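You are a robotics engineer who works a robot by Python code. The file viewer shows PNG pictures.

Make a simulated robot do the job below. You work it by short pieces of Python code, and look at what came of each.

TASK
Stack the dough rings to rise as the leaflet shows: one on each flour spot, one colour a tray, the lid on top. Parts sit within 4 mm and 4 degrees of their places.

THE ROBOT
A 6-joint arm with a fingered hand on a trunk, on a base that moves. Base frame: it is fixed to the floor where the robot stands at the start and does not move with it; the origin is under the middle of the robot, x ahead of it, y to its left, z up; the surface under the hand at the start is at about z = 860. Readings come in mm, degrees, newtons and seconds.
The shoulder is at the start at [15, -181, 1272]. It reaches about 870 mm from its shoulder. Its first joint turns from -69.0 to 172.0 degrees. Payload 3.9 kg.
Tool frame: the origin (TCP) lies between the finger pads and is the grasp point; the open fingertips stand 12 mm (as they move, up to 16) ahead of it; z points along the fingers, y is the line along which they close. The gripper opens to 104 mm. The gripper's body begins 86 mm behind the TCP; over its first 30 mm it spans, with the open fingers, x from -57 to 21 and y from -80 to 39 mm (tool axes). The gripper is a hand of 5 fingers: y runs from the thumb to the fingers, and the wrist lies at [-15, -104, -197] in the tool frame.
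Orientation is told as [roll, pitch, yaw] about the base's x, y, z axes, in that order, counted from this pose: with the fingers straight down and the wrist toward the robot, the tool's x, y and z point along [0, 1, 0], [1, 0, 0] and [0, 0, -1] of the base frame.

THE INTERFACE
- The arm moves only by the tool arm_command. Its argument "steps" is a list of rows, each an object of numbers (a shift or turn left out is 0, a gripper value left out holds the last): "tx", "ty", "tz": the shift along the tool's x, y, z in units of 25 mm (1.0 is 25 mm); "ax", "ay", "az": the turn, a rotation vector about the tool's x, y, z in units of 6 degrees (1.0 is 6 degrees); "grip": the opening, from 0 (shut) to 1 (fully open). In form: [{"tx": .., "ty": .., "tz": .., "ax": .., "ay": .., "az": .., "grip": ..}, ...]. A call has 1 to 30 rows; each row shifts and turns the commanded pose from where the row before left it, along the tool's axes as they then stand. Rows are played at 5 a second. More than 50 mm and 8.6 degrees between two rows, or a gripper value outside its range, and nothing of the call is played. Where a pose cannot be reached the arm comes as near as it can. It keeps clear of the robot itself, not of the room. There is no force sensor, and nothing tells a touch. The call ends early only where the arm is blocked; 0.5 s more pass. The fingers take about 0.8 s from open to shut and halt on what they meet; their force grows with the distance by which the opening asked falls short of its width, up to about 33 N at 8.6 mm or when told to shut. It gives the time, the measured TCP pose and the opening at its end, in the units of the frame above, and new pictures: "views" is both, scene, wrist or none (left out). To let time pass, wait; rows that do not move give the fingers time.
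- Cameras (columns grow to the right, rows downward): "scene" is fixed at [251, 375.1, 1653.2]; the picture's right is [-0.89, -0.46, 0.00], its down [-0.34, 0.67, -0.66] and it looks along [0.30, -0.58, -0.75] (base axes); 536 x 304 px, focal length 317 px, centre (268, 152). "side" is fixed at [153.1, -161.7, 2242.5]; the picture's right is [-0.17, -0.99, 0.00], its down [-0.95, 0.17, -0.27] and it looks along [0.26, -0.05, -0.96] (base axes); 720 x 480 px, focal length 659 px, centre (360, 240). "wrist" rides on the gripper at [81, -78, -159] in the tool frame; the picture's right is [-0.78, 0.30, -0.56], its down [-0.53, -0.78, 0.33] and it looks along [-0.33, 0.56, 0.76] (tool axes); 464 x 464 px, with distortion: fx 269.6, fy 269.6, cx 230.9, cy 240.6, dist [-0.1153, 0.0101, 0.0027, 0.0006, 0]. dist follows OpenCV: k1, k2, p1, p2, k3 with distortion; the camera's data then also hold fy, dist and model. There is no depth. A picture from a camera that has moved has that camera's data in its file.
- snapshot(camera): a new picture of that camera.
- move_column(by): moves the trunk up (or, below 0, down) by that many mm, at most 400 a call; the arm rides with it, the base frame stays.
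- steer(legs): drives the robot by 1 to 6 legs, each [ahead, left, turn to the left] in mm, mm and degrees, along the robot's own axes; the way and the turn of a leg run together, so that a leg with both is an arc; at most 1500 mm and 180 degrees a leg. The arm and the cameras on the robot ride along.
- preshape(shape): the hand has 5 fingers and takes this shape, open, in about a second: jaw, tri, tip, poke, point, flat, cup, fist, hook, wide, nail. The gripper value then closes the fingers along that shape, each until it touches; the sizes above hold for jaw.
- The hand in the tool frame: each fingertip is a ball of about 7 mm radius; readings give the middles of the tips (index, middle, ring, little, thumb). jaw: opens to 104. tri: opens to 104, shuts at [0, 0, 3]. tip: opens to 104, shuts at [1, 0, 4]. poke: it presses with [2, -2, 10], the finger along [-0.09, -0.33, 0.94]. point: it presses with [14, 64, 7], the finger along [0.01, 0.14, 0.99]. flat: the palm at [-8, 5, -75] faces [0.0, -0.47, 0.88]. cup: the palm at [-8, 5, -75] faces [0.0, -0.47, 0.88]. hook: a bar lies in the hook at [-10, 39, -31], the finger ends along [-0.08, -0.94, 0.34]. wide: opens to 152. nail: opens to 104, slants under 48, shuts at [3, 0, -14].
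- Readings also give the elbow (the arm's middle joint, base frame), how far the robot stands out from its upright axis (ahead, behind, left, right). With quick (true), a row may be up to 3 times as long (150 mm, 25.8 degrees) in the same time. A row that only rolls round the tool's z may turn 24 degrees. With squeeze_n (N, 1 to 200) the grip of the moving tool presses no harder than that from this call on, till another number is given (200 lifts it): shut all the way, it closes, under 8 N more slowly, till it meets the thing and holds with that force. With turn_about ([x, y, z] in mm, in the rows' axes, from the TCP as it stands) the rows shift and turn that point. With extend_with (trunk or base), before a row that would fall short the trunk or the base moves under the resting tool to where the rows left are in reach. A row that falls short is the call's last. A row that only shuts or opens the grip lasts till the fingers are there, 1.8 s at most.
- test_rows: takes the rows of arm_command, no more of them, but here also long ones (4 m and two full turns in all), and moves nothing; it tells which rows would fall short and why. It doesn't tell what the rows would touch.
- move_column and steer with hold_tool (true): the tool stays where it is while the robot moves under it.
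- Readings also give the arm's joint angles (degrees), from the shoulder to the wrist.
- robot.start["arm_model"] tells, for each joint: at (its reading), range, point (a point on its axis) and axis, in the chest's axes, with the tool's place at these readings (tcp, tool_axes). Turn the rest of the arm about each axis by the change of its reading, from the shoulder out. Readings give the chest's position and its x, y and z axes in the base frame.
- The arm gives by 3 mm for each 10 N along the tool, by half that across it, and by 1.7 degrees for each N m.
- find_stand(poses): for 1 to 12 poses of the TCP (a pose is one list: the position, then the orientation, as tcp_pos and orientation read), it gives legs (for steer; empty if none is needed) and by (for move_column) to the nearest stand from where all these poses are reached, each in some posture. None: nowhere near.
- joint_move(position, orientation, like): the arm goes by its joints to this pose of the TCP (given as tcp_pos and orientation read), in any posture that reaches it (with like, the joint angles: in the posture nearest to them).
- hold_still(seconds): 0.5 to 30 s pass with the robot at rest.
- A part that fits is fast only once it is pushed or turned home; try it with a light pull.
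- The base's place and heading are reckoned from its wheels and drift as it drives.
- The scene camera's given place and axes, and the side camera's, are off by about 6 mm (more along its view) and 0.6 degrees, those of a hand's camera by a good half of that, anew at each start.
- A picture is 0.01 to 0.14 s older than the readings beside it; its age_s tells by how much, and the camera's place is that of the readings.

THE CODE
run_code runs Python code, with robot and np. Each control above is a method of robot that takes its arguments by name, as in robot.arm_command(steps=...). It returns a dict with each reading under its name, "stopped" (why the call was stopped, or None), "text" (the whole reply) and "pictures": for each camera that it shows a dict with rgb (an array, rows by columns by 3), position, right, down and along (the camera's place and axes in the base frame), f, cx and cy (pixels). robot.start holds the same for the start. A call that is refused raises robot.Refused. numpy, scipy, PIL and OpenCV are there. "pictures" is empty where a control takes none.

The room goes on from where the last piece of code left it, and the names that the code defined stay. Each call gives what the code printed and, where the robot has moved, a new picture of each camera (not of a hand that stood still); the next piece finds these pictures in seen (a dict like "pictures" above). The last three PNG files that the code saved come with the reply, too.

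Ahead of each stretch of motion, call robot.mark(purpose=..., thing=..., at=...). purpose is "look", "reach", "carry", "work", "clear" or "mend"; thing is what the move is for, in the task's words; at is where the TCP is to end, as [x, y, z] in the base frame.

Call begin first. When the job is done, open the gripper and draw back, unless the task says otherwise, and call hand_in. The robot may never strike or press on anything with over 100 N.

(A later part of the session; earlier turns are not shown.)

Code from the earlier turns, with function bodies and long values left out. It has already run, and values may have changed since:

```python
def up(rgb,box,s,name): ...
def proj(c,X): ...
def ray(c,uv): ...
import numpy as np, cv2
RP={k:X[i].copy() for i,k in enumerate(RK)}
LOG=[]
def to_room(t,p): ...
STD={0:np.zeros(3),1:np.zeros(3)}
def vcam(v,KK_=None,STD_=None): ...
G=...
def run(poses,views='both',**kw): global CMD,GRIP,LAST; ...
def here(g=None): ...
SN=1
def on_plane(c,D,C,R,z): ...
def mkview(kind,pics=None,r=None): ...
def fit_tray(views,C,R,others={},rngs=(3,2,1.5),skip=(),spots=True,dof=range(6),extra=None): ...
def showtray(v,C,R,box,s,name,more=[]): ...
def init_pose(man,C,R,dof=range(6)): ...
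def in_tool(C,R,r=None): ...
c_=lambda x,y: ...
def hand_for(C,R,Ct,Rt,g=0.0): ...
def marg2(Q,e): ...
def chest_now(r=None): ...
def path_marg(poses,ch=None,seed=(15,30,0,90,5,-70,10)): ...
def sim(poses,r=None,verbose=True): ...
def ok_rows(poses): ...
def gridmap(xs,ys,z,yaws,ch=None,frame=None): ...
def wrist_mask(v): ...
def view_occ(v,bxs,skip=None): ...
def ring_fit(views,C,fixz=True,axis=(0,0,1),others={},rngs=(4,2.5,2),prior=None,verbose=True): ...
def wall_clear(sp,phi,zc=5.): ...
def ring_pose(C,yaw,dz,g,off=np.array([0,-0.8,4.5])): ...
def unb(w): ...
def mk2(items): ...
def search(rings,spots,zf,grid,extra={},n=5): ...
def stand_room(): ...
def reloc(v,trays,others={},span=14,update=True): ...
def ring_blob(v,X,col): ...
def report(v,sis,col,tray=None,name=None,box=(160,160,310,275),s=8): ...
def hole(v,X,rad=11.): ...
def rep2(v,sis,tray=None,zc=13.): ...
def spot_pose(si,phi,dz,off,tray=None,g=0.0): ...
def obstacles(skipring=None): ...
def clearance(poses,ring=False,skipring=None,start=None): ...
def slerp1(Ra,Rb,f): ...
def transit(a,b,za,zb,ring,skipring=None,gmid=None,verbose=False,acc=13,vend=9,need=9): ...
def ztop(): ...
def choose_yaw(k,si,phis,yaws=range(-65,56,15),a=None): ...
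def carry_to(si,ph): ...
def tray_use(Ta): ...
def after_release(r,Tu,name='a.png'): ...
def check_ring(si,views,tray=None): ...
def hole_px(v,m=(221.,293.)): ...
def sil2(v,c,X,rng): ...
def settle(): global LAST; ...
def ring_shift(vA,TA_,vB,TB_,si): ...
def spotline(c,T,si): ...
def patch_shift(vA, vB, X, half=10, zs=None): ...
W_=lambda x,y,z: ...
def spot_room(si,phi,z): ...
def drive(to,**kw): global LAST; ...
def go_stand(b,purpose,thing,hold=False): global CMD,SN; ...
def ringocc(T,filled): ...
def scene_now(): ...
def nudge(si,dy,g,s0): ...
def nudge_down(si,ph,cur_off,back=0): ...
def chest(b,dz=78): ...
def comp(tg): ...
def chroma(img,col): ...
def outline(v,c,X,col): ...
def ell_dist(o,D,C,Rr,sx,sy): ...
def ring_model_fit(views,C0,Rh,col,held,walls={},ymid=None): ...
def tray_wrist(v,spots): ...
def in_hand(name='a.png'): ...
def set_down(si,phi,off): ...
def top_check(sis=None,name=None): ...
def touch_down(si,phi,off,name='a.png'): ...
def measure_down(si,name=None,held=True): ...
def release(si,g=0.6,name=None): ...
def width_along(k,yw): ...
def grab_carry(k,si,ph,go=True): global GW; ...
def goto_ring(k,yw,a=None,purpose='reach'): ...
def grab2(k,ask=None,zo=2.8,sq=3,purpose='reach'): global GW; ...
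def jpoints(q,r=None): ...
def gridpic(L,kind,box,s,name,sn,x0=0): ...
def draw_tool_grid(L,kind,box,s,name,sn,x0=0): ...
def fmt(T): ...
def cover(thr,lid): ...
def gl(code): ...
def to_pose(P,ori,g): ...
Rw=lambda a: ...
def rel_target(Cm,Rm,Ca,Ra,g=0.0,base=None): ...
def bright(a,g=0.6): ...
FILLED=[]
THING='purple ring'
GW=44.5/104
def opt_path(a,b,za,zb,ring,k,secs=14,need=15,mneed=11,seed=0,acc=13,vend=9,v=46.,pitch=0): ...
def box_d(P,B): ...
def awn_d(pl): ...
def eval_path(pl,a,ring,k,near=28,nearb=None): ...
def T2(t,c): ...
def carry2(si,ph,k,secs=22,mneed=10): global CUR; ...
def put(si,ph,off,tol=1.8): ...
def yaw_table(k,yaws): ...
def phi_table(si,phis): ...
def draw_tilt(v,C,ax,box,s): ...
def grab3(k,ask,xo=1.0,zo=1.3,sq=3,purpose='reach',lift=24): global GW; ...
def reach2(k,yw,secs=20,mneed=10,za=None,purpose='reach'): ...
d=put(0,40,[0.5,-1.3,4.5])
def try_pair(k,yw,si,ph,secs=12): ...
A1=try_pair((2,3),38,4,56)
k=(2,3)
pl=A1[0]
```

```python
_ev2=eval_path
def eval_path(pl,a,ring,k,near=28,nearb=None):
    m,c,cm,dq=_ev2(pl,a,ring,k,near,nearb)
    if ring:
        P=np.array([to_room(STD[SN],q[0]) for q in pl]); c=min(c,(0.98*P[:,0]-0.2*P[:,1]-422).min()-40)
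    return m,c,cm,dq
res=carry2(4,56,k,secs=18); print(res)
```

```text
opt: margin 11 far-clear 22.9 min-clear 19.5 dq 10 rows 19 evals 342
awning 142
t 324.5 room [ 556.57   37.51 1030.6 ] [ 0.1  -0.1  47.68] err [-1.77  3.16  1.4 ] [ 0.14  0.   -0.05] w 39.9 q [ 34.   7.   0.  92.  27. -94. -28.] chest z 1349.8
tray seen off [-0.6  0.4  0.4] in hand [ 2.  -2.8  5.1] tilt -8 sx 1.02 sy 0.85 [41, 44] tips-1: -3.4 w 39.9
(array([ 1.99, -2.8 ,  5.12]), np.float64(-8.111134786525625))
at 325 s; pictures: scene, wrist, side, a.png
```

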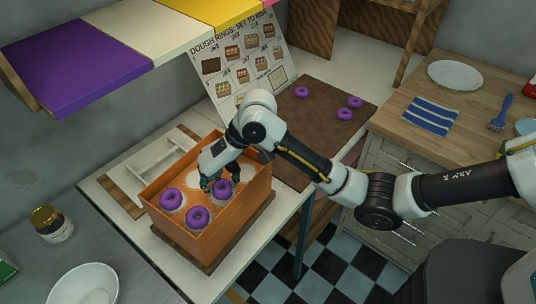

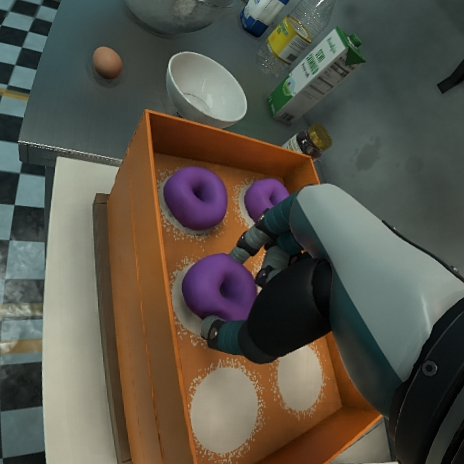

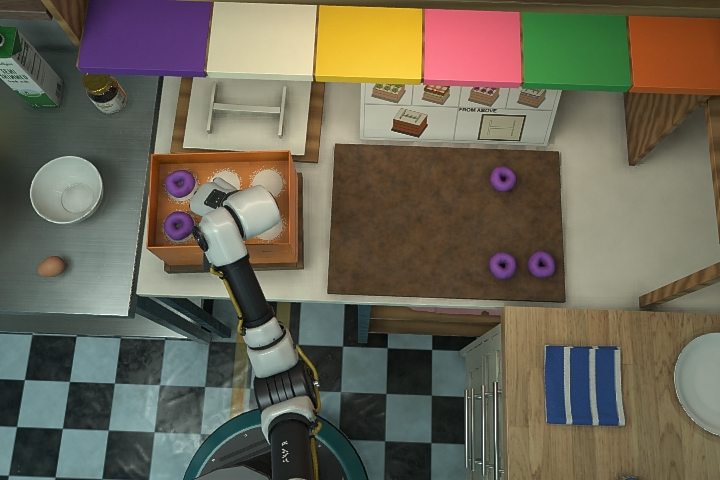

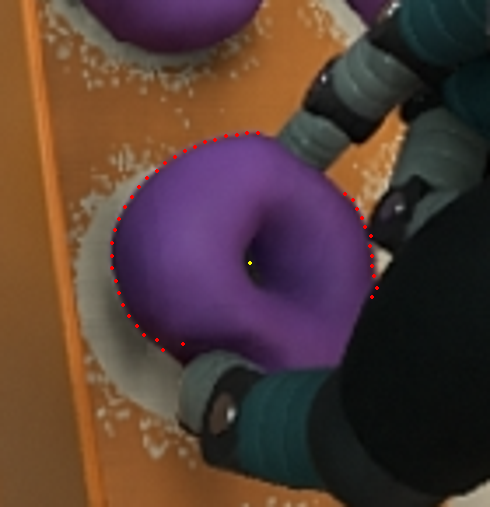

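```python
d=put(4,56,[1.7,-2.5,4.8]); print(d,FILLED)
if 4 in FILLED:
    A1=try_pair((2,4),-68,2,45,secs=10); A2=try_pair((2,4),-68,2,-45,secs=10)
```

```text
t 325.5 room [ 560.4    35.06 1014.4 ] [-0.2   0.   47.68] err [-1.35  2.19  1.34] [ 0.15 -0.16 -0.03] w 39.9 q [ 33.   7.   0.  90.  27. -91. -29.] chest z 1349.8
s11 off [-1.  -1.1  1.4] in tool [ 2.7 -2.8  3.7] tilt -13 sx 1.01 sy 0.78 [43, 43] dT [-0.6  0.1 -0.8] w 39.9
t 326.5 room [ 560.3    34.66 1014.5 ] [-0.2   0.   47.68] err [-1.45  1.79  1.44] [ 0.15 -0.16 -0.03] w 64.8 q [ 33.   7.   0.  90.  27. -91. -29.] chest z 1349.8
s11 off [ 0.4 -1.9 -0.4] in tool [ 1.3 -2.3  5.6] tilt -0 sx 1.07 sy 0.96 [55, 61] dT [-0.5  0.1 -0.7] w 64.8
[ 0.38 -1.92 -0.44] [3, 0, 4]
opt: margin 13 far-clear 22.8 min-clear 2.9 dq 11 rows 21 evals 163
opt: margin 11 far-clear 21.5 min-clear 12.3 dq 12 rows 19 evals 171
opt: margin 14 far-clear 21.7 min-clear 2.9 dq 11 rows 21 evals 175
opt: margin 13 far-clear 20.0 min-clear 9.8 dq 8 rows 19 evals 148
at 327 s; pictures: scene, wrist, side, a.png
```

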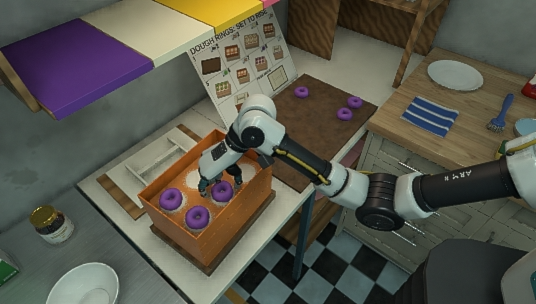

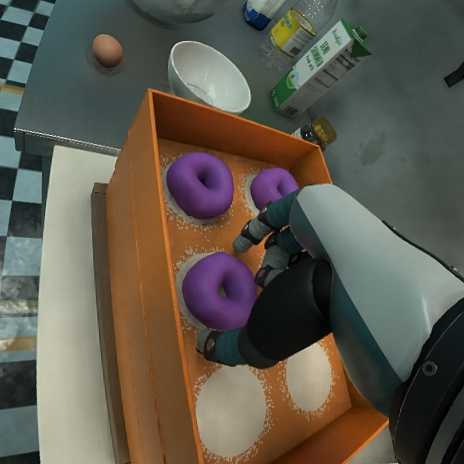

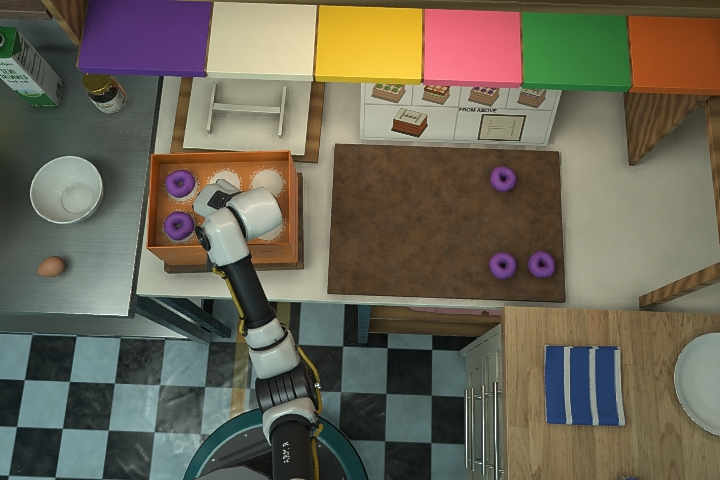

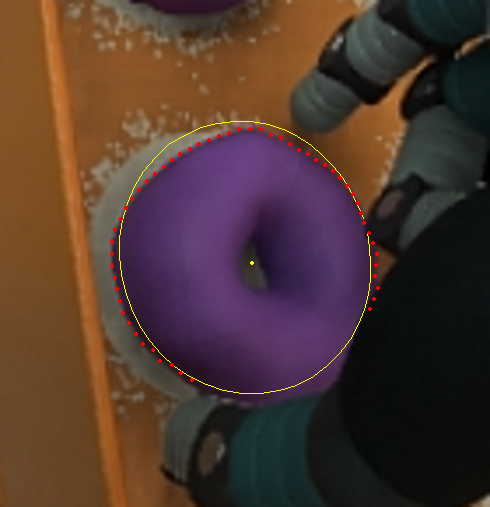

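```python
k=(2,4); pl=A2[0]; assert ok_rows(pl)
robot.mark(purpose='reach',thing=THING,at=[float(x) for x in pl[-1][0]]); run(pl,views='wrist'); o=grab3(k,44.0,xo=0.6)
top_check(name='b.png')
```

```text
t 331.2 room [ 404.66 -516.24  890.4 ] [  0.     0.1  -67.72] err [-0.11  0.06  1.65] [0.09 0.04 0.28] w 70.9 q [-10.  57.   0.  71.  22. -59.  81.] chest z 1350.0
ring vs map [ 2.2 -0.4] in tool [ 5.3 -1.8  1.5] n 36 w 70.9 tcp z 888.7
t 332.5 room [ 406.92 -513.01  890.1 ] [  0.     0.   -67.82] err [-2.17  1.56  1.59] [0.   0.   0.18] w 46.2 q [ -8.  56.   0.  71.  21. -60.  80.] chest z 1350.0
t 333.9 room [ 406.32 -512.72  914.4 ] [  0.     0.   -67.82] err [-2.77  1.86  1.89] [0.   0.   0.18] w 41.3 q [-13.  62.   0.  76.  26. -61.  84.] chest z 1350.0
lifted: in hand [ 5.9 -1.8  3.2] tilt -56 sx 1.03 [40] w 41.3 [-0.4, 27.0, 4.3] [0.3, -30.1, 2.1]
s10 outline [ 0.5 -0.3 -0.9] [72, 69] hole [0.7 4.6]
s00 outline [ 0.5  0.5 -0.9] [72, 72] hole [2.3 4.8]
s11 outline [ 1.1 -2.2 -0.8] [72, 71] hole [1.7 0.3]
at 334 s; pictures: scene, wrist, side, a.png, b.png
```

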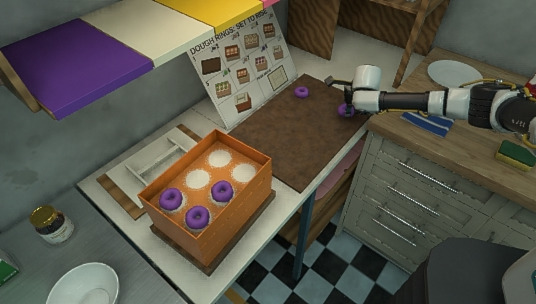

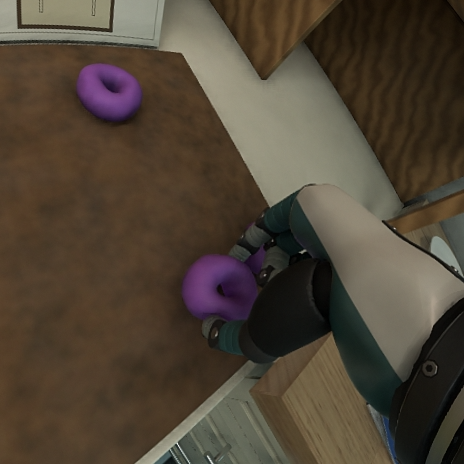

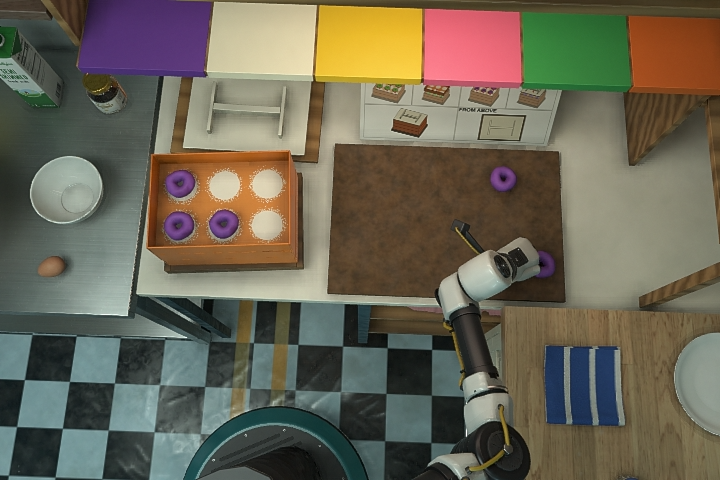

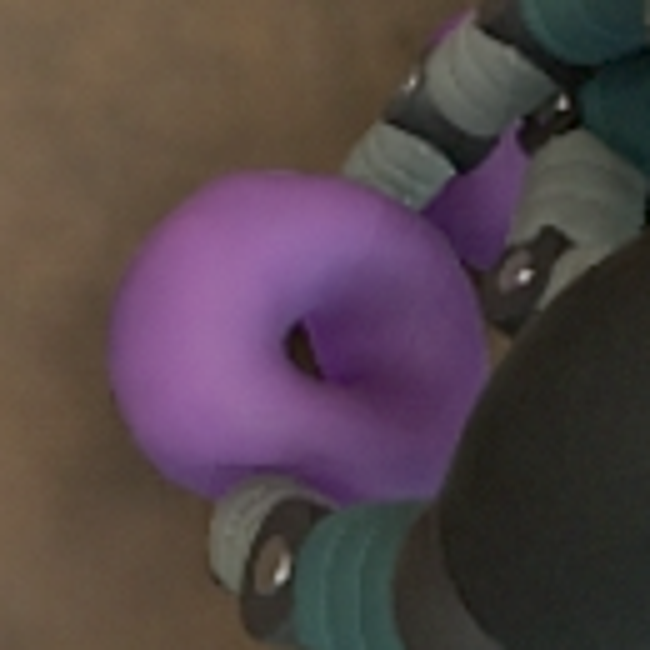

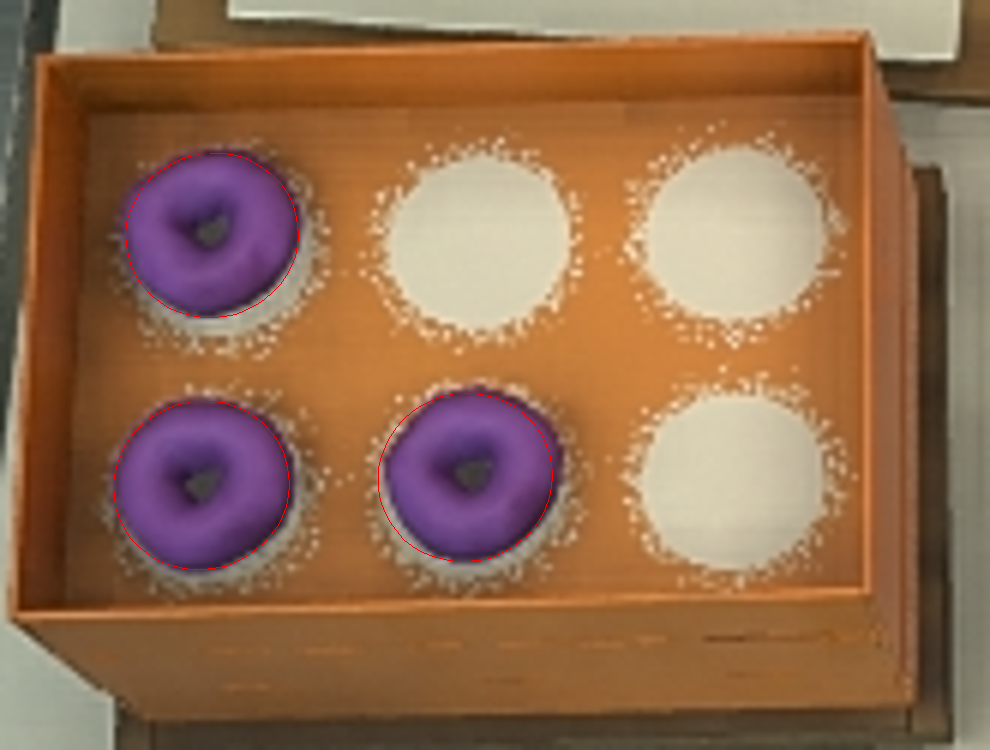

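```python
res=carry2(2,-45,k,secs=20); print(res)
```

```text
opt: margin 15 far-clear 19.3 min-clear 9.8 dq 7 rows 19 evals 321
awning 98
t 338.1 room [ 629.88  -64.02 1030.  ] [ -0.1    0.2  -53.32] err [-1.02  0.58  0.8 ] [ 0.1   0.2  -0.05] w 41.6 q [ 47.   0.   0.  59. -33. -89.  61.] chest z 1350.0
tray seen off [ 0.1 -0.2 -0.1] in hand [ 2.7 -2.   6.2] tilt -33 sx 0.97 sy 0.88 [42, 0] tips-1: -2.2 w 41.6
(array([ 2.69, -2.02,  6.25]), np.float64(-33.15208665137034))
at 338 s; pictures: scene, wrist, side, a.png
```

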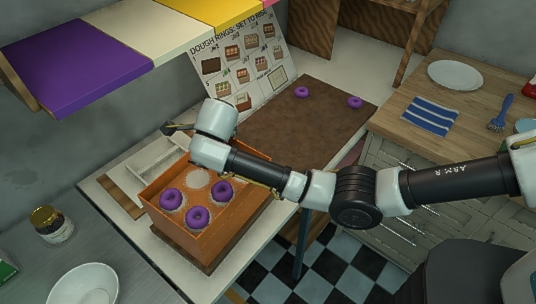

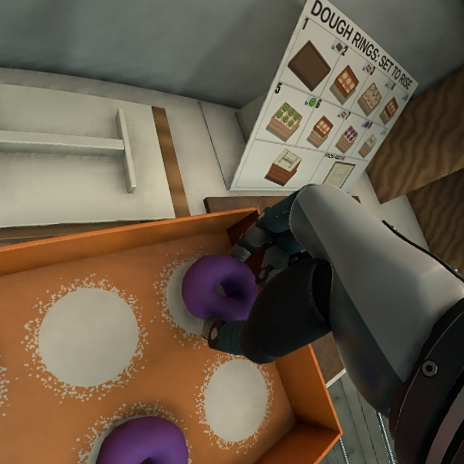

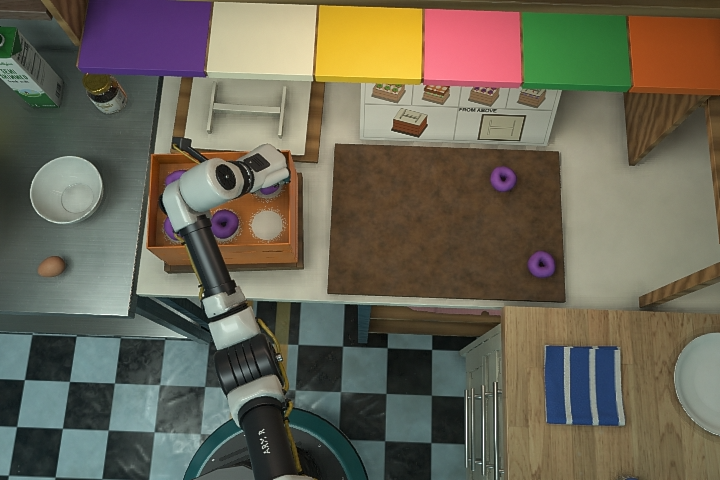

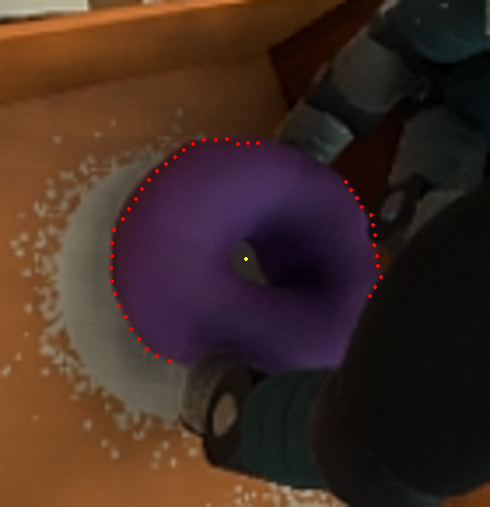

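```python
LEAF3=settle()['wrist']['rgb'].copy(); VLID=mkview('wrist',settle())
d=touch_down(2,-45,np.array([2.0,-2.1,4.8])); d2=measure_down(2,'b.png',False)
vs=mkview('side',robot.snapshot(camera='side')['pictures']); up(bright(vs['rgb'],0.7),(235,150,305,220),10,'c.png')
```

```text
t 339.1 room [ 629.96  -62.12 1014.9 ] [ -0.2    0.2  -53.32] err [-1.08  2.25  2.06] [ 0.01  0.42 -0.04] w 41.6 q [ 46.   0.   0.  57. -33. -86.  63.] chest z 1350.0
s02 off [-0.4  1.2 -0.1] in tool [ 1.9 -2.9  5. ] tilt -14 sx 0.98 sy 0.92 [41, 0] dT [ 0.1 -0.6 -0. ] w 41.6
s02 off [-1.7  1.   0.1] in tool [ 0.8 -3.6  4.8] tilt -0 sx 1.07 sy 0.98 [41, 0] dT [ 0.1 -0.6 -0. ] w 41.6
at 339 s; pictures: scene, wrist, side, a.png, b.png, c.png
```

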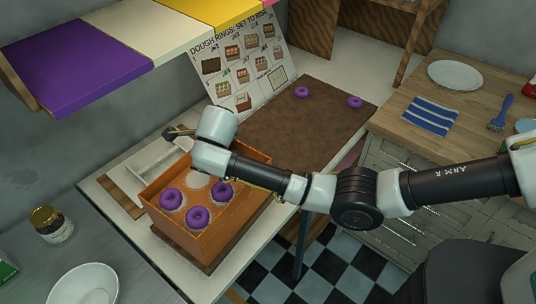

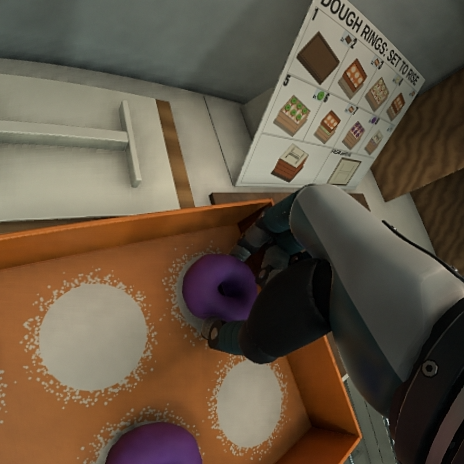

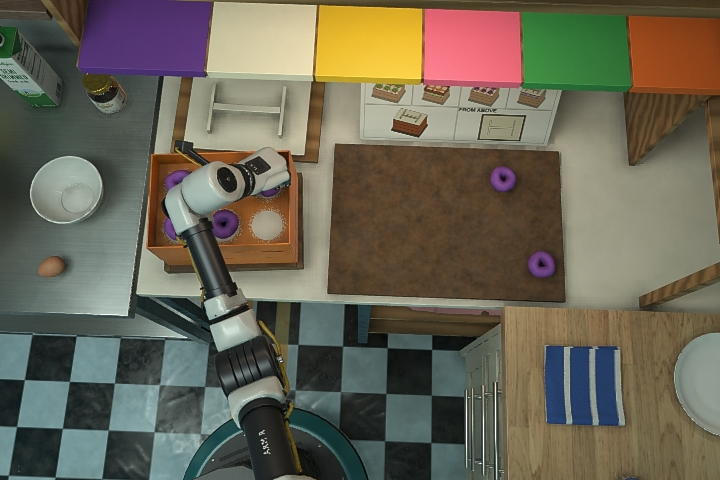

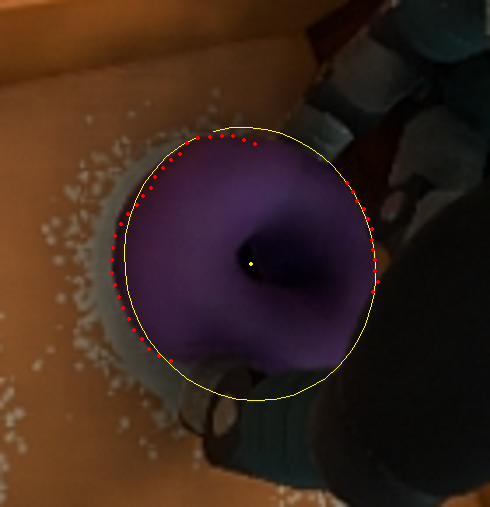

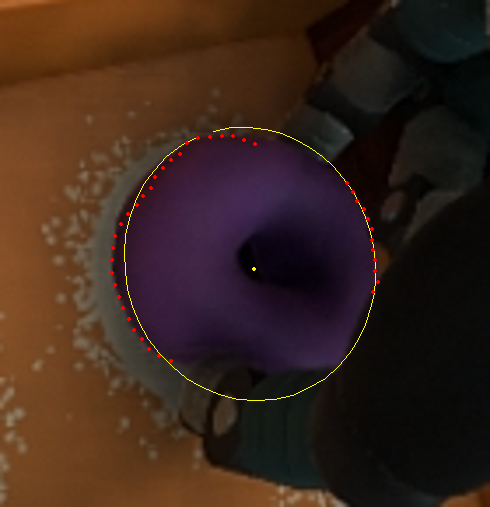

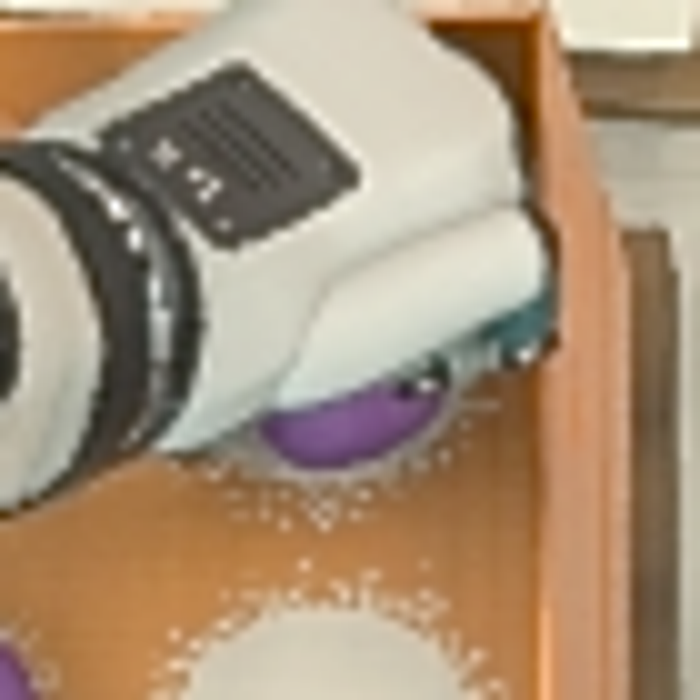

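```python
d=release(2,0.58,'a.png'); print(d)
A1=try_pair((2,5),-56,5,45,secs=10); A2=try_pair((2,5),-56,5,-45,secs=10)
```

```text
t 340.1 room [ 629.96  -61.92 1015.2 ] [ -0.1    0.2  -53.32] err [-1.08  2.45  2.36] [ 0.07  0.33 -0.04] w 61.0 q [ 46.   0.   0.  57. -33. -86.  63.] chest z 1350.0
s02 off [-1.2  1.2  0. ] in tool [ 1.2 -3.3  5.1] tilt -0 sx 1.01 sy 1.02 [47, 0] dT [ 0.  -0.5  0. ] w 61.0
[-1.2   1.23  0.02]
opt: margin 12 far-clear 22.8 min-clear 0.6 dq 9 rows 20 evals 172
opt: margin 13 far-clear 18.2 min-clear 12.3 dq 8 rows 21 evals 166
opt: margin 12 far-clear 22.8 min-clear 0.6 dq 9 rows 20 evals 176
opt: margin 9 far-clear 19.0 min-clear 9.8 dq 8 rows 21 evals 168
at 340 s; pictures: scene, wrist, side, a.png
```

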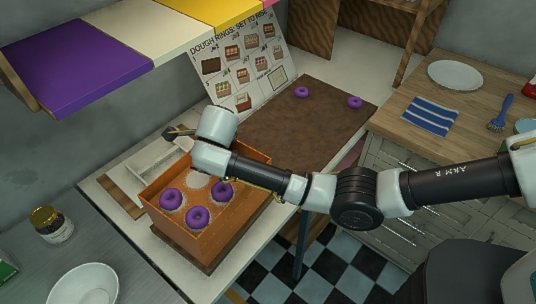

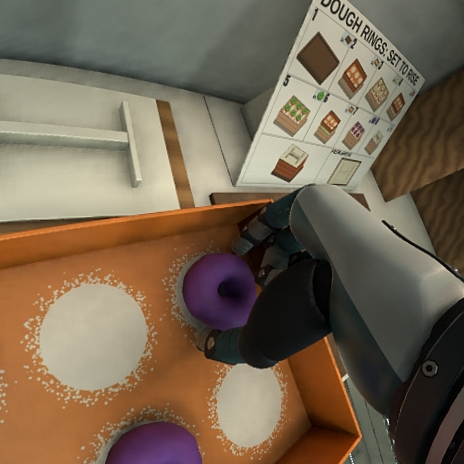

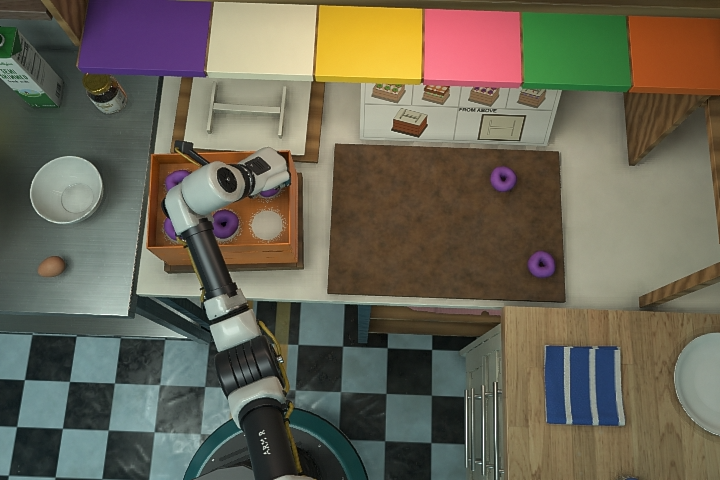

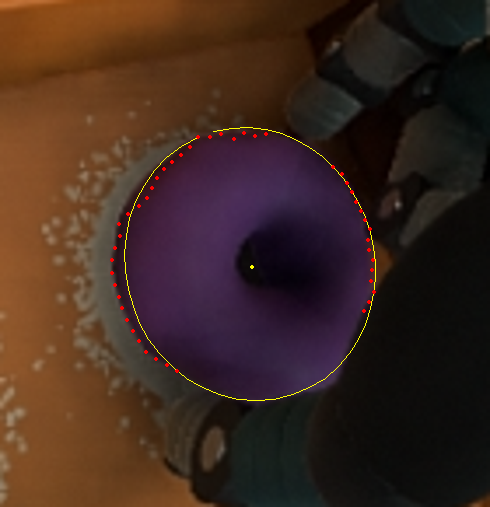

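```python
k=(2,5); pl=A1[0]; assert ok_rows(pl)
print([P[0].round().tolist() for P in pl[:4]],[round(P[2],2) for P in pl[:4]])
robot.mark(purpose='reach',thing=THING,at=[float(x) for x in pl[-1][0]]); run(pl,views='wrist'); o=grab3(k,44.0,xo=0.8)
top_check(name='b.png')
```

```text
[[633.0, -73.0, 1023.0], [633.0, -73.0, 1045.0], [632.0, -77.0, 1077.0], [624.0, -114.0, 1080.0]] [0.58, 0.58, 0.58, 0.59]
t 345.4 room [ 392.21 -596.    889.9 ] [ -0.1    0.1  -56.22] err [-0.45  1.53  1.15] [ 0.03  0.14 -0.22] w 70.7 q [ -3.  59.   0.  52.  36. -41.  52.] chest z 1350.0
ring vs map [ 1.5 -0.5] in tool [ 3.6 -1.7  2.8] n 35 w 70.7 tcp z 889.9
t 346.4 room [ 394.61 -595.47  888.6 ] [ -0.2    0.1  -56.32] err [-0.43  0.47  1.32] [-0.03  0.22 -0.32] w 45.4 q [ -2.  59.   0.  51.  36. -42.  52.] chest z 1350.0
t 347.8 room [ 394.89 -593.76  912.9 ] [ -0.2    0.   -55.82] err [-0.13  2.17  1.62] [-0.11  0.17  0.18] w 39.5 q [ -9.  64.   0.  58.  39. -42.  57.] chest z 1350.0
lifted: in hand [ 3.1 -1.4  2.9] tilt -1 sx 1.02 [41] w 39.5 [0.4, 28.3, 3.9] [0.3, -27.7, 3.3]
s10 outline [ 0.6 -0.3 -0.9] [72, 69] hole [0.8 4.4]
s00 outline [ 0.6  0.5 -0.9] [72, 72] hole [2.3 4.7]
s11 outline [ 1.1 -2.2 -0.8] [72, 70] hole [1.8 0.3]
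s02 outline [-2.2 -0.3 -1.1] [72, 72] hole [-1.1  1.2]
at 348 s; pictures: scene, wrist, side, a.png, b.png
```

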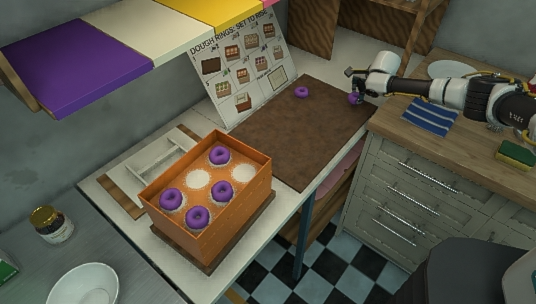

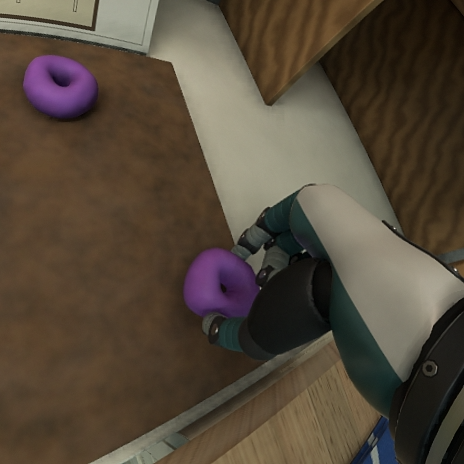

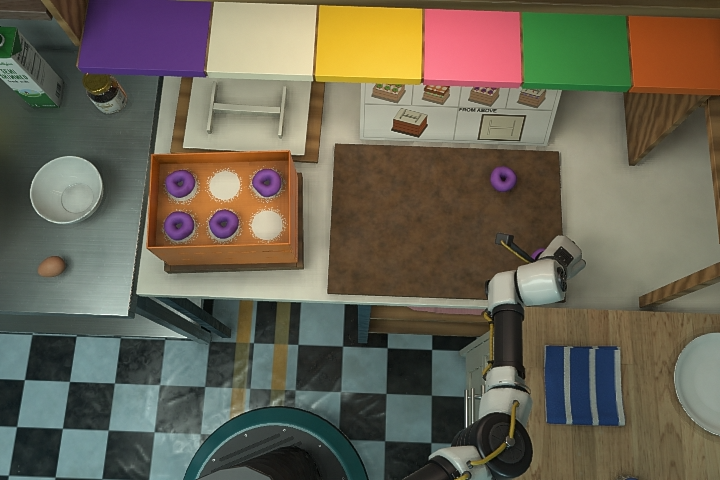

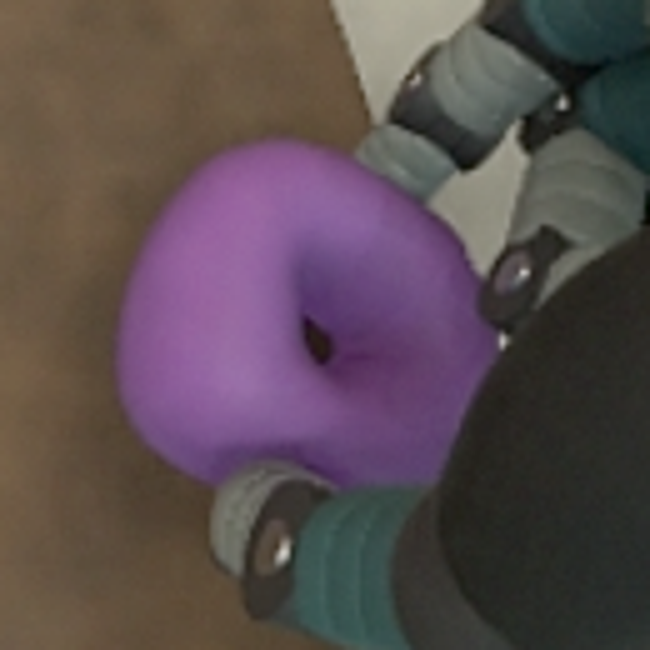

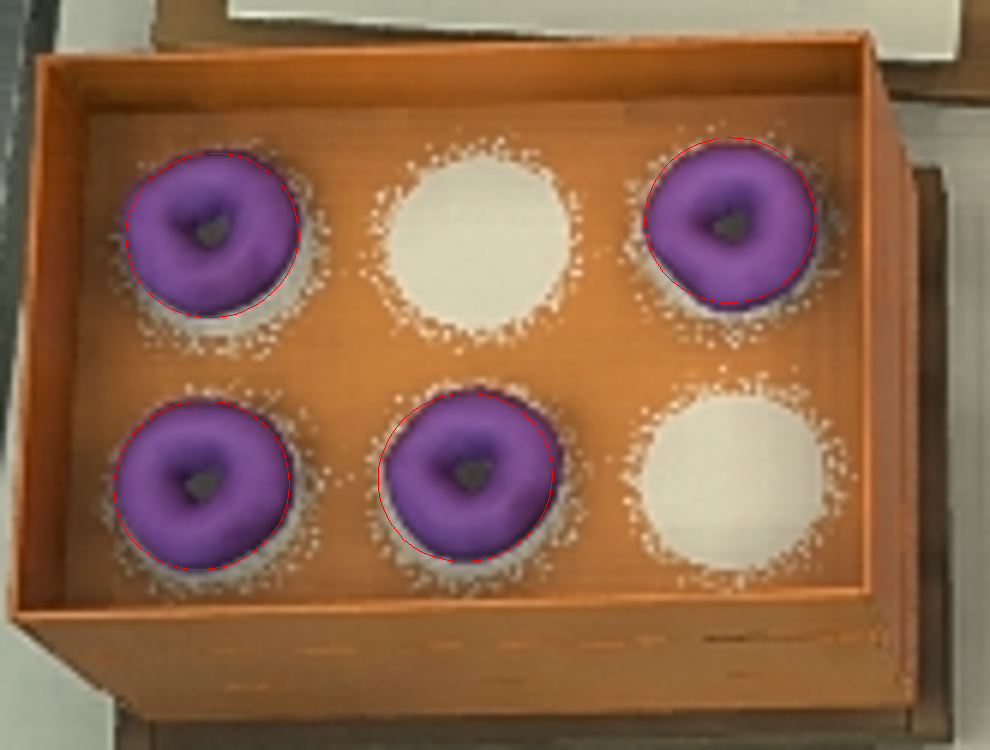

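```python
res=carry2(5,45,k,secs=22); print(res)
```

```text
opt: margin 10 far-clear 18.4 min-clear 12.3 dq 8 rows 21 evals 354
awning 154
t 353.7 room [ 547.2   -49.61 1029.4 ] [-0.2   0.1  36.58] err [0.9  0.53 0.2 ] [-0.22 -0.04 -0.15] w 39.5 q [ 27.  20.   0.  99.  34. -90. -17.] chest z 1349.1
tray seen off [0.7 0.  0.2] in hand [ 3.3 -0.4  7.1] tilt -13 sx 1.03 sy 0.98 [41, 45] tips-1: -0.7 w 39.5
(array([ 3.25, -0.38,  7.07]), np.float64(-13.011624493959015))
at 354 s; pictures: scene, wrist, side, a.png
```

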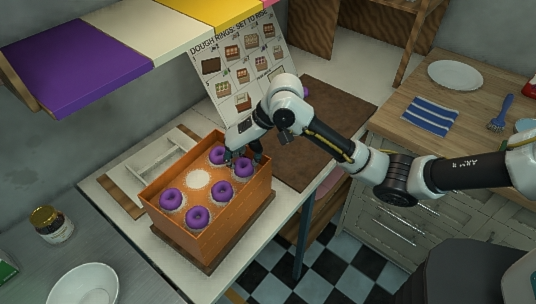

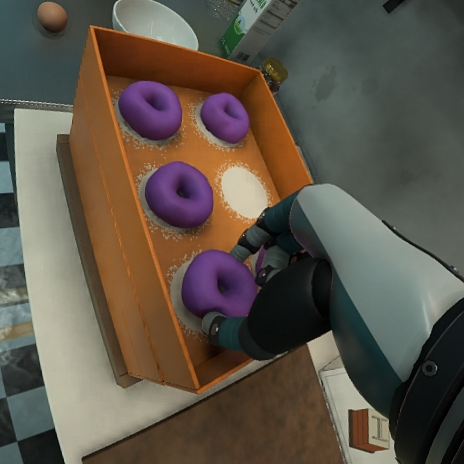

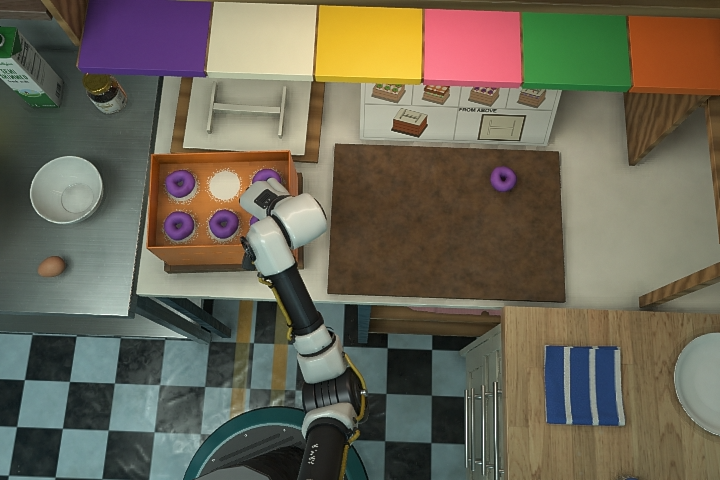

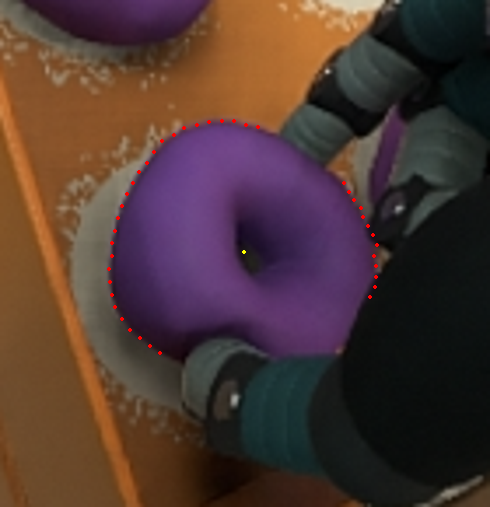

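```python
d=put(5,45,[2.9,-0.8,4.8]); print(d,FILLED)
```

```text
t 354.5 room [ 547.23  -52.11 1015.4 ] [-0.2   0.1  36.58] err [-1.39 -0.59  1.14] [-0.43 -0.01 -0.1 ] w 39.6 q [ 26.  20.   0.  98.  34. -88. -18.] chest z 1349.1
s12 off [ 0.3  0.7 -1. ] in tool [3.4 0.5 6.5] tilt -11 sx 1.02 sy 1.00 [41, 42] dT [-0.6  1.1  0.1] w 39.6
t 355.5 room [ 547.24  -52.21 1015.5 ] [-0.2   0.1  36.58] err [-1.39 -0.69  1.24] [-0.43 -0.01 -0.1 ] w 65.6 q [ 26.  20.   0.  98.  34. -88. -18.] chest z 1349.1
s12 off [ 0.2  0.4 -0.9] in tool [3.4 0.3 6.4] tilt -0 sx 1.09 sy 1.03 [53, 62] dT [-0.6  1.2  0.2] w 65.6
[ 0.15  0.43 -0.88] [3, 0, 4, 2, 5]
at 356 s; pictures: scene, wrist, side, a.png
```

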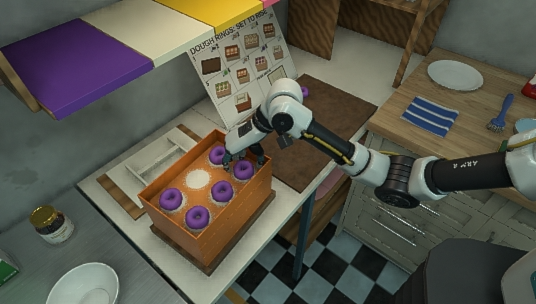

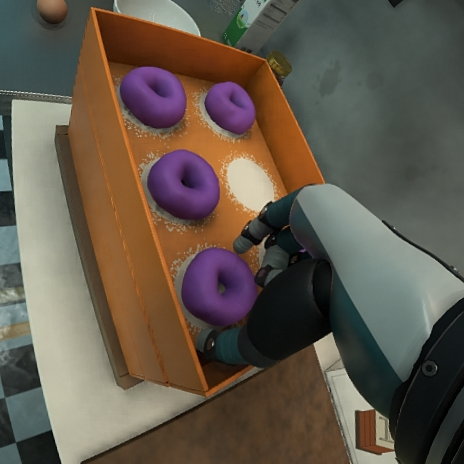

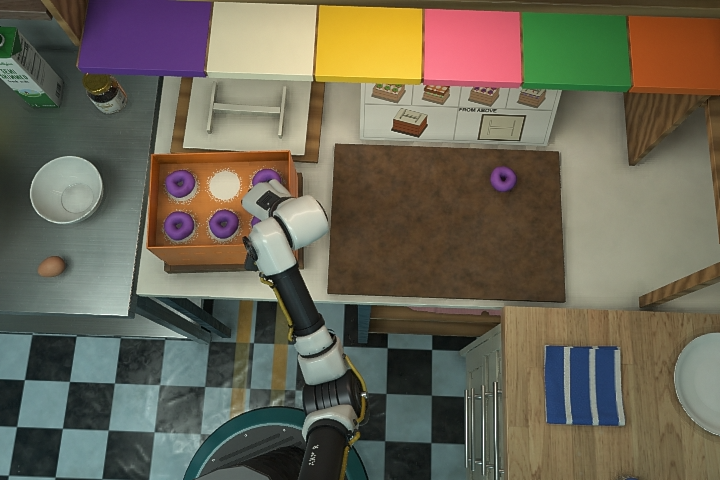

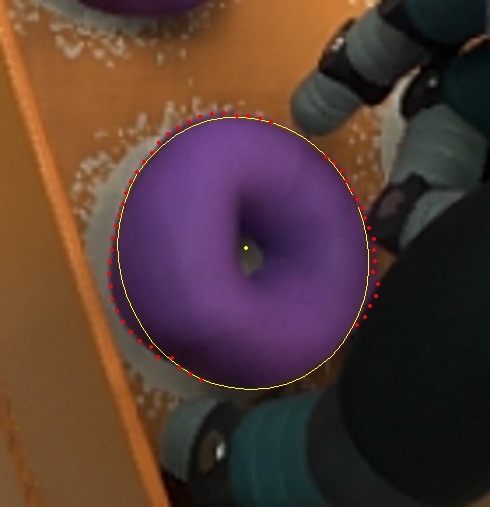

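```python
vs=mkview('side',robot.snapshot(camera='side')['pictures']); vc=mkview('scene',robot.snapshot(camera='scene')['pictures'])
def tri2(obs):
    A=np.zeros((3,3)); b=np.zeros(3)
    for v_,u in obs:
        c=vcam(v_); d=ray(c,np.array([u],float))[0]; d=d/np.linalg.norm(d); M=np.eye(3)-np.outer(d,d); A+=M; b+=M@c['position']
    P=np.linalg.solve(A,b); return P,[ (proj(vcam(v_),P[None])[0]-u).round(1) for v_,u in obs]
S=lambda x,y:(170+x/7-.5,70+y/7-.5); Cn=lambda x,y:(110+x/9-.5,115+y/9-.5)
for nm,a_,b_ in (('rib far-left',S(309,231),Cn(243,517)),('rib near-left',S(304,272),Cn(265,535)),('rib far-right',S(770,260),Cn(596,268)),('rib near-right',S(768,300),Cn(620,287)),('plate near-left',S(90,543),Cn(281,840)),('cross far-left',S(313,80),Cn(140,447)),('cross far-right',S(803,113),Cn(520,205))):
    print(nm,*tri2([(vs,a_),(vc,b_)]))
up(bright(VLID['rgb'],0.9),(0,60,240,250),5,'a.png')
L_=[L for L in LOG if abs(L['time_s']-305.2)<.3][0]; L2_=[L for L in LOG if abs(L['time_s']-294.6)<.3][0]
up(bright(L2_['pictures']['wrist']['rgb'],0.8),(220,70,360,210),7,'b.png')
L3_=[L for L in LOG if abs(L['time_s']-262.9)<.3][0]; up(bright(L3_['pictures']['wrist']['rgb'],0.8),(0,180,300,420),4,'c.png')
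```

```text
rib far-left [875.51  36.73 905.99] [array([0.1, 0.2]), array([-0.1, -0. ])]
rib near-left [861.24  39.94 908.02] [array([-0.1, -0.1]), array([0.1, 0. ])]
rib far-right [ 839.24 -105.57  908.38] [array([-0., -0.]), array([0., 0.])]
rib near-right [ 826.49 -102.85  907.18] [array([-0.1, -0.1]), array([0.1, 0. ])]
plate near-left [790.17 120.18 887.94] [array([0.1, 0.1]), array([-0.1, -0. ])]
cross far-left [928.62  29.39 905.26] [array([0.1, 0.1]), array([-0.1, -0. ])]
cross far-right [ 891.81 -123.34  900.26] [array([0.2, 0.3]), array([-0.2, -0.1])]
at 356 s; pictures: a.png, b.png, c.png
```

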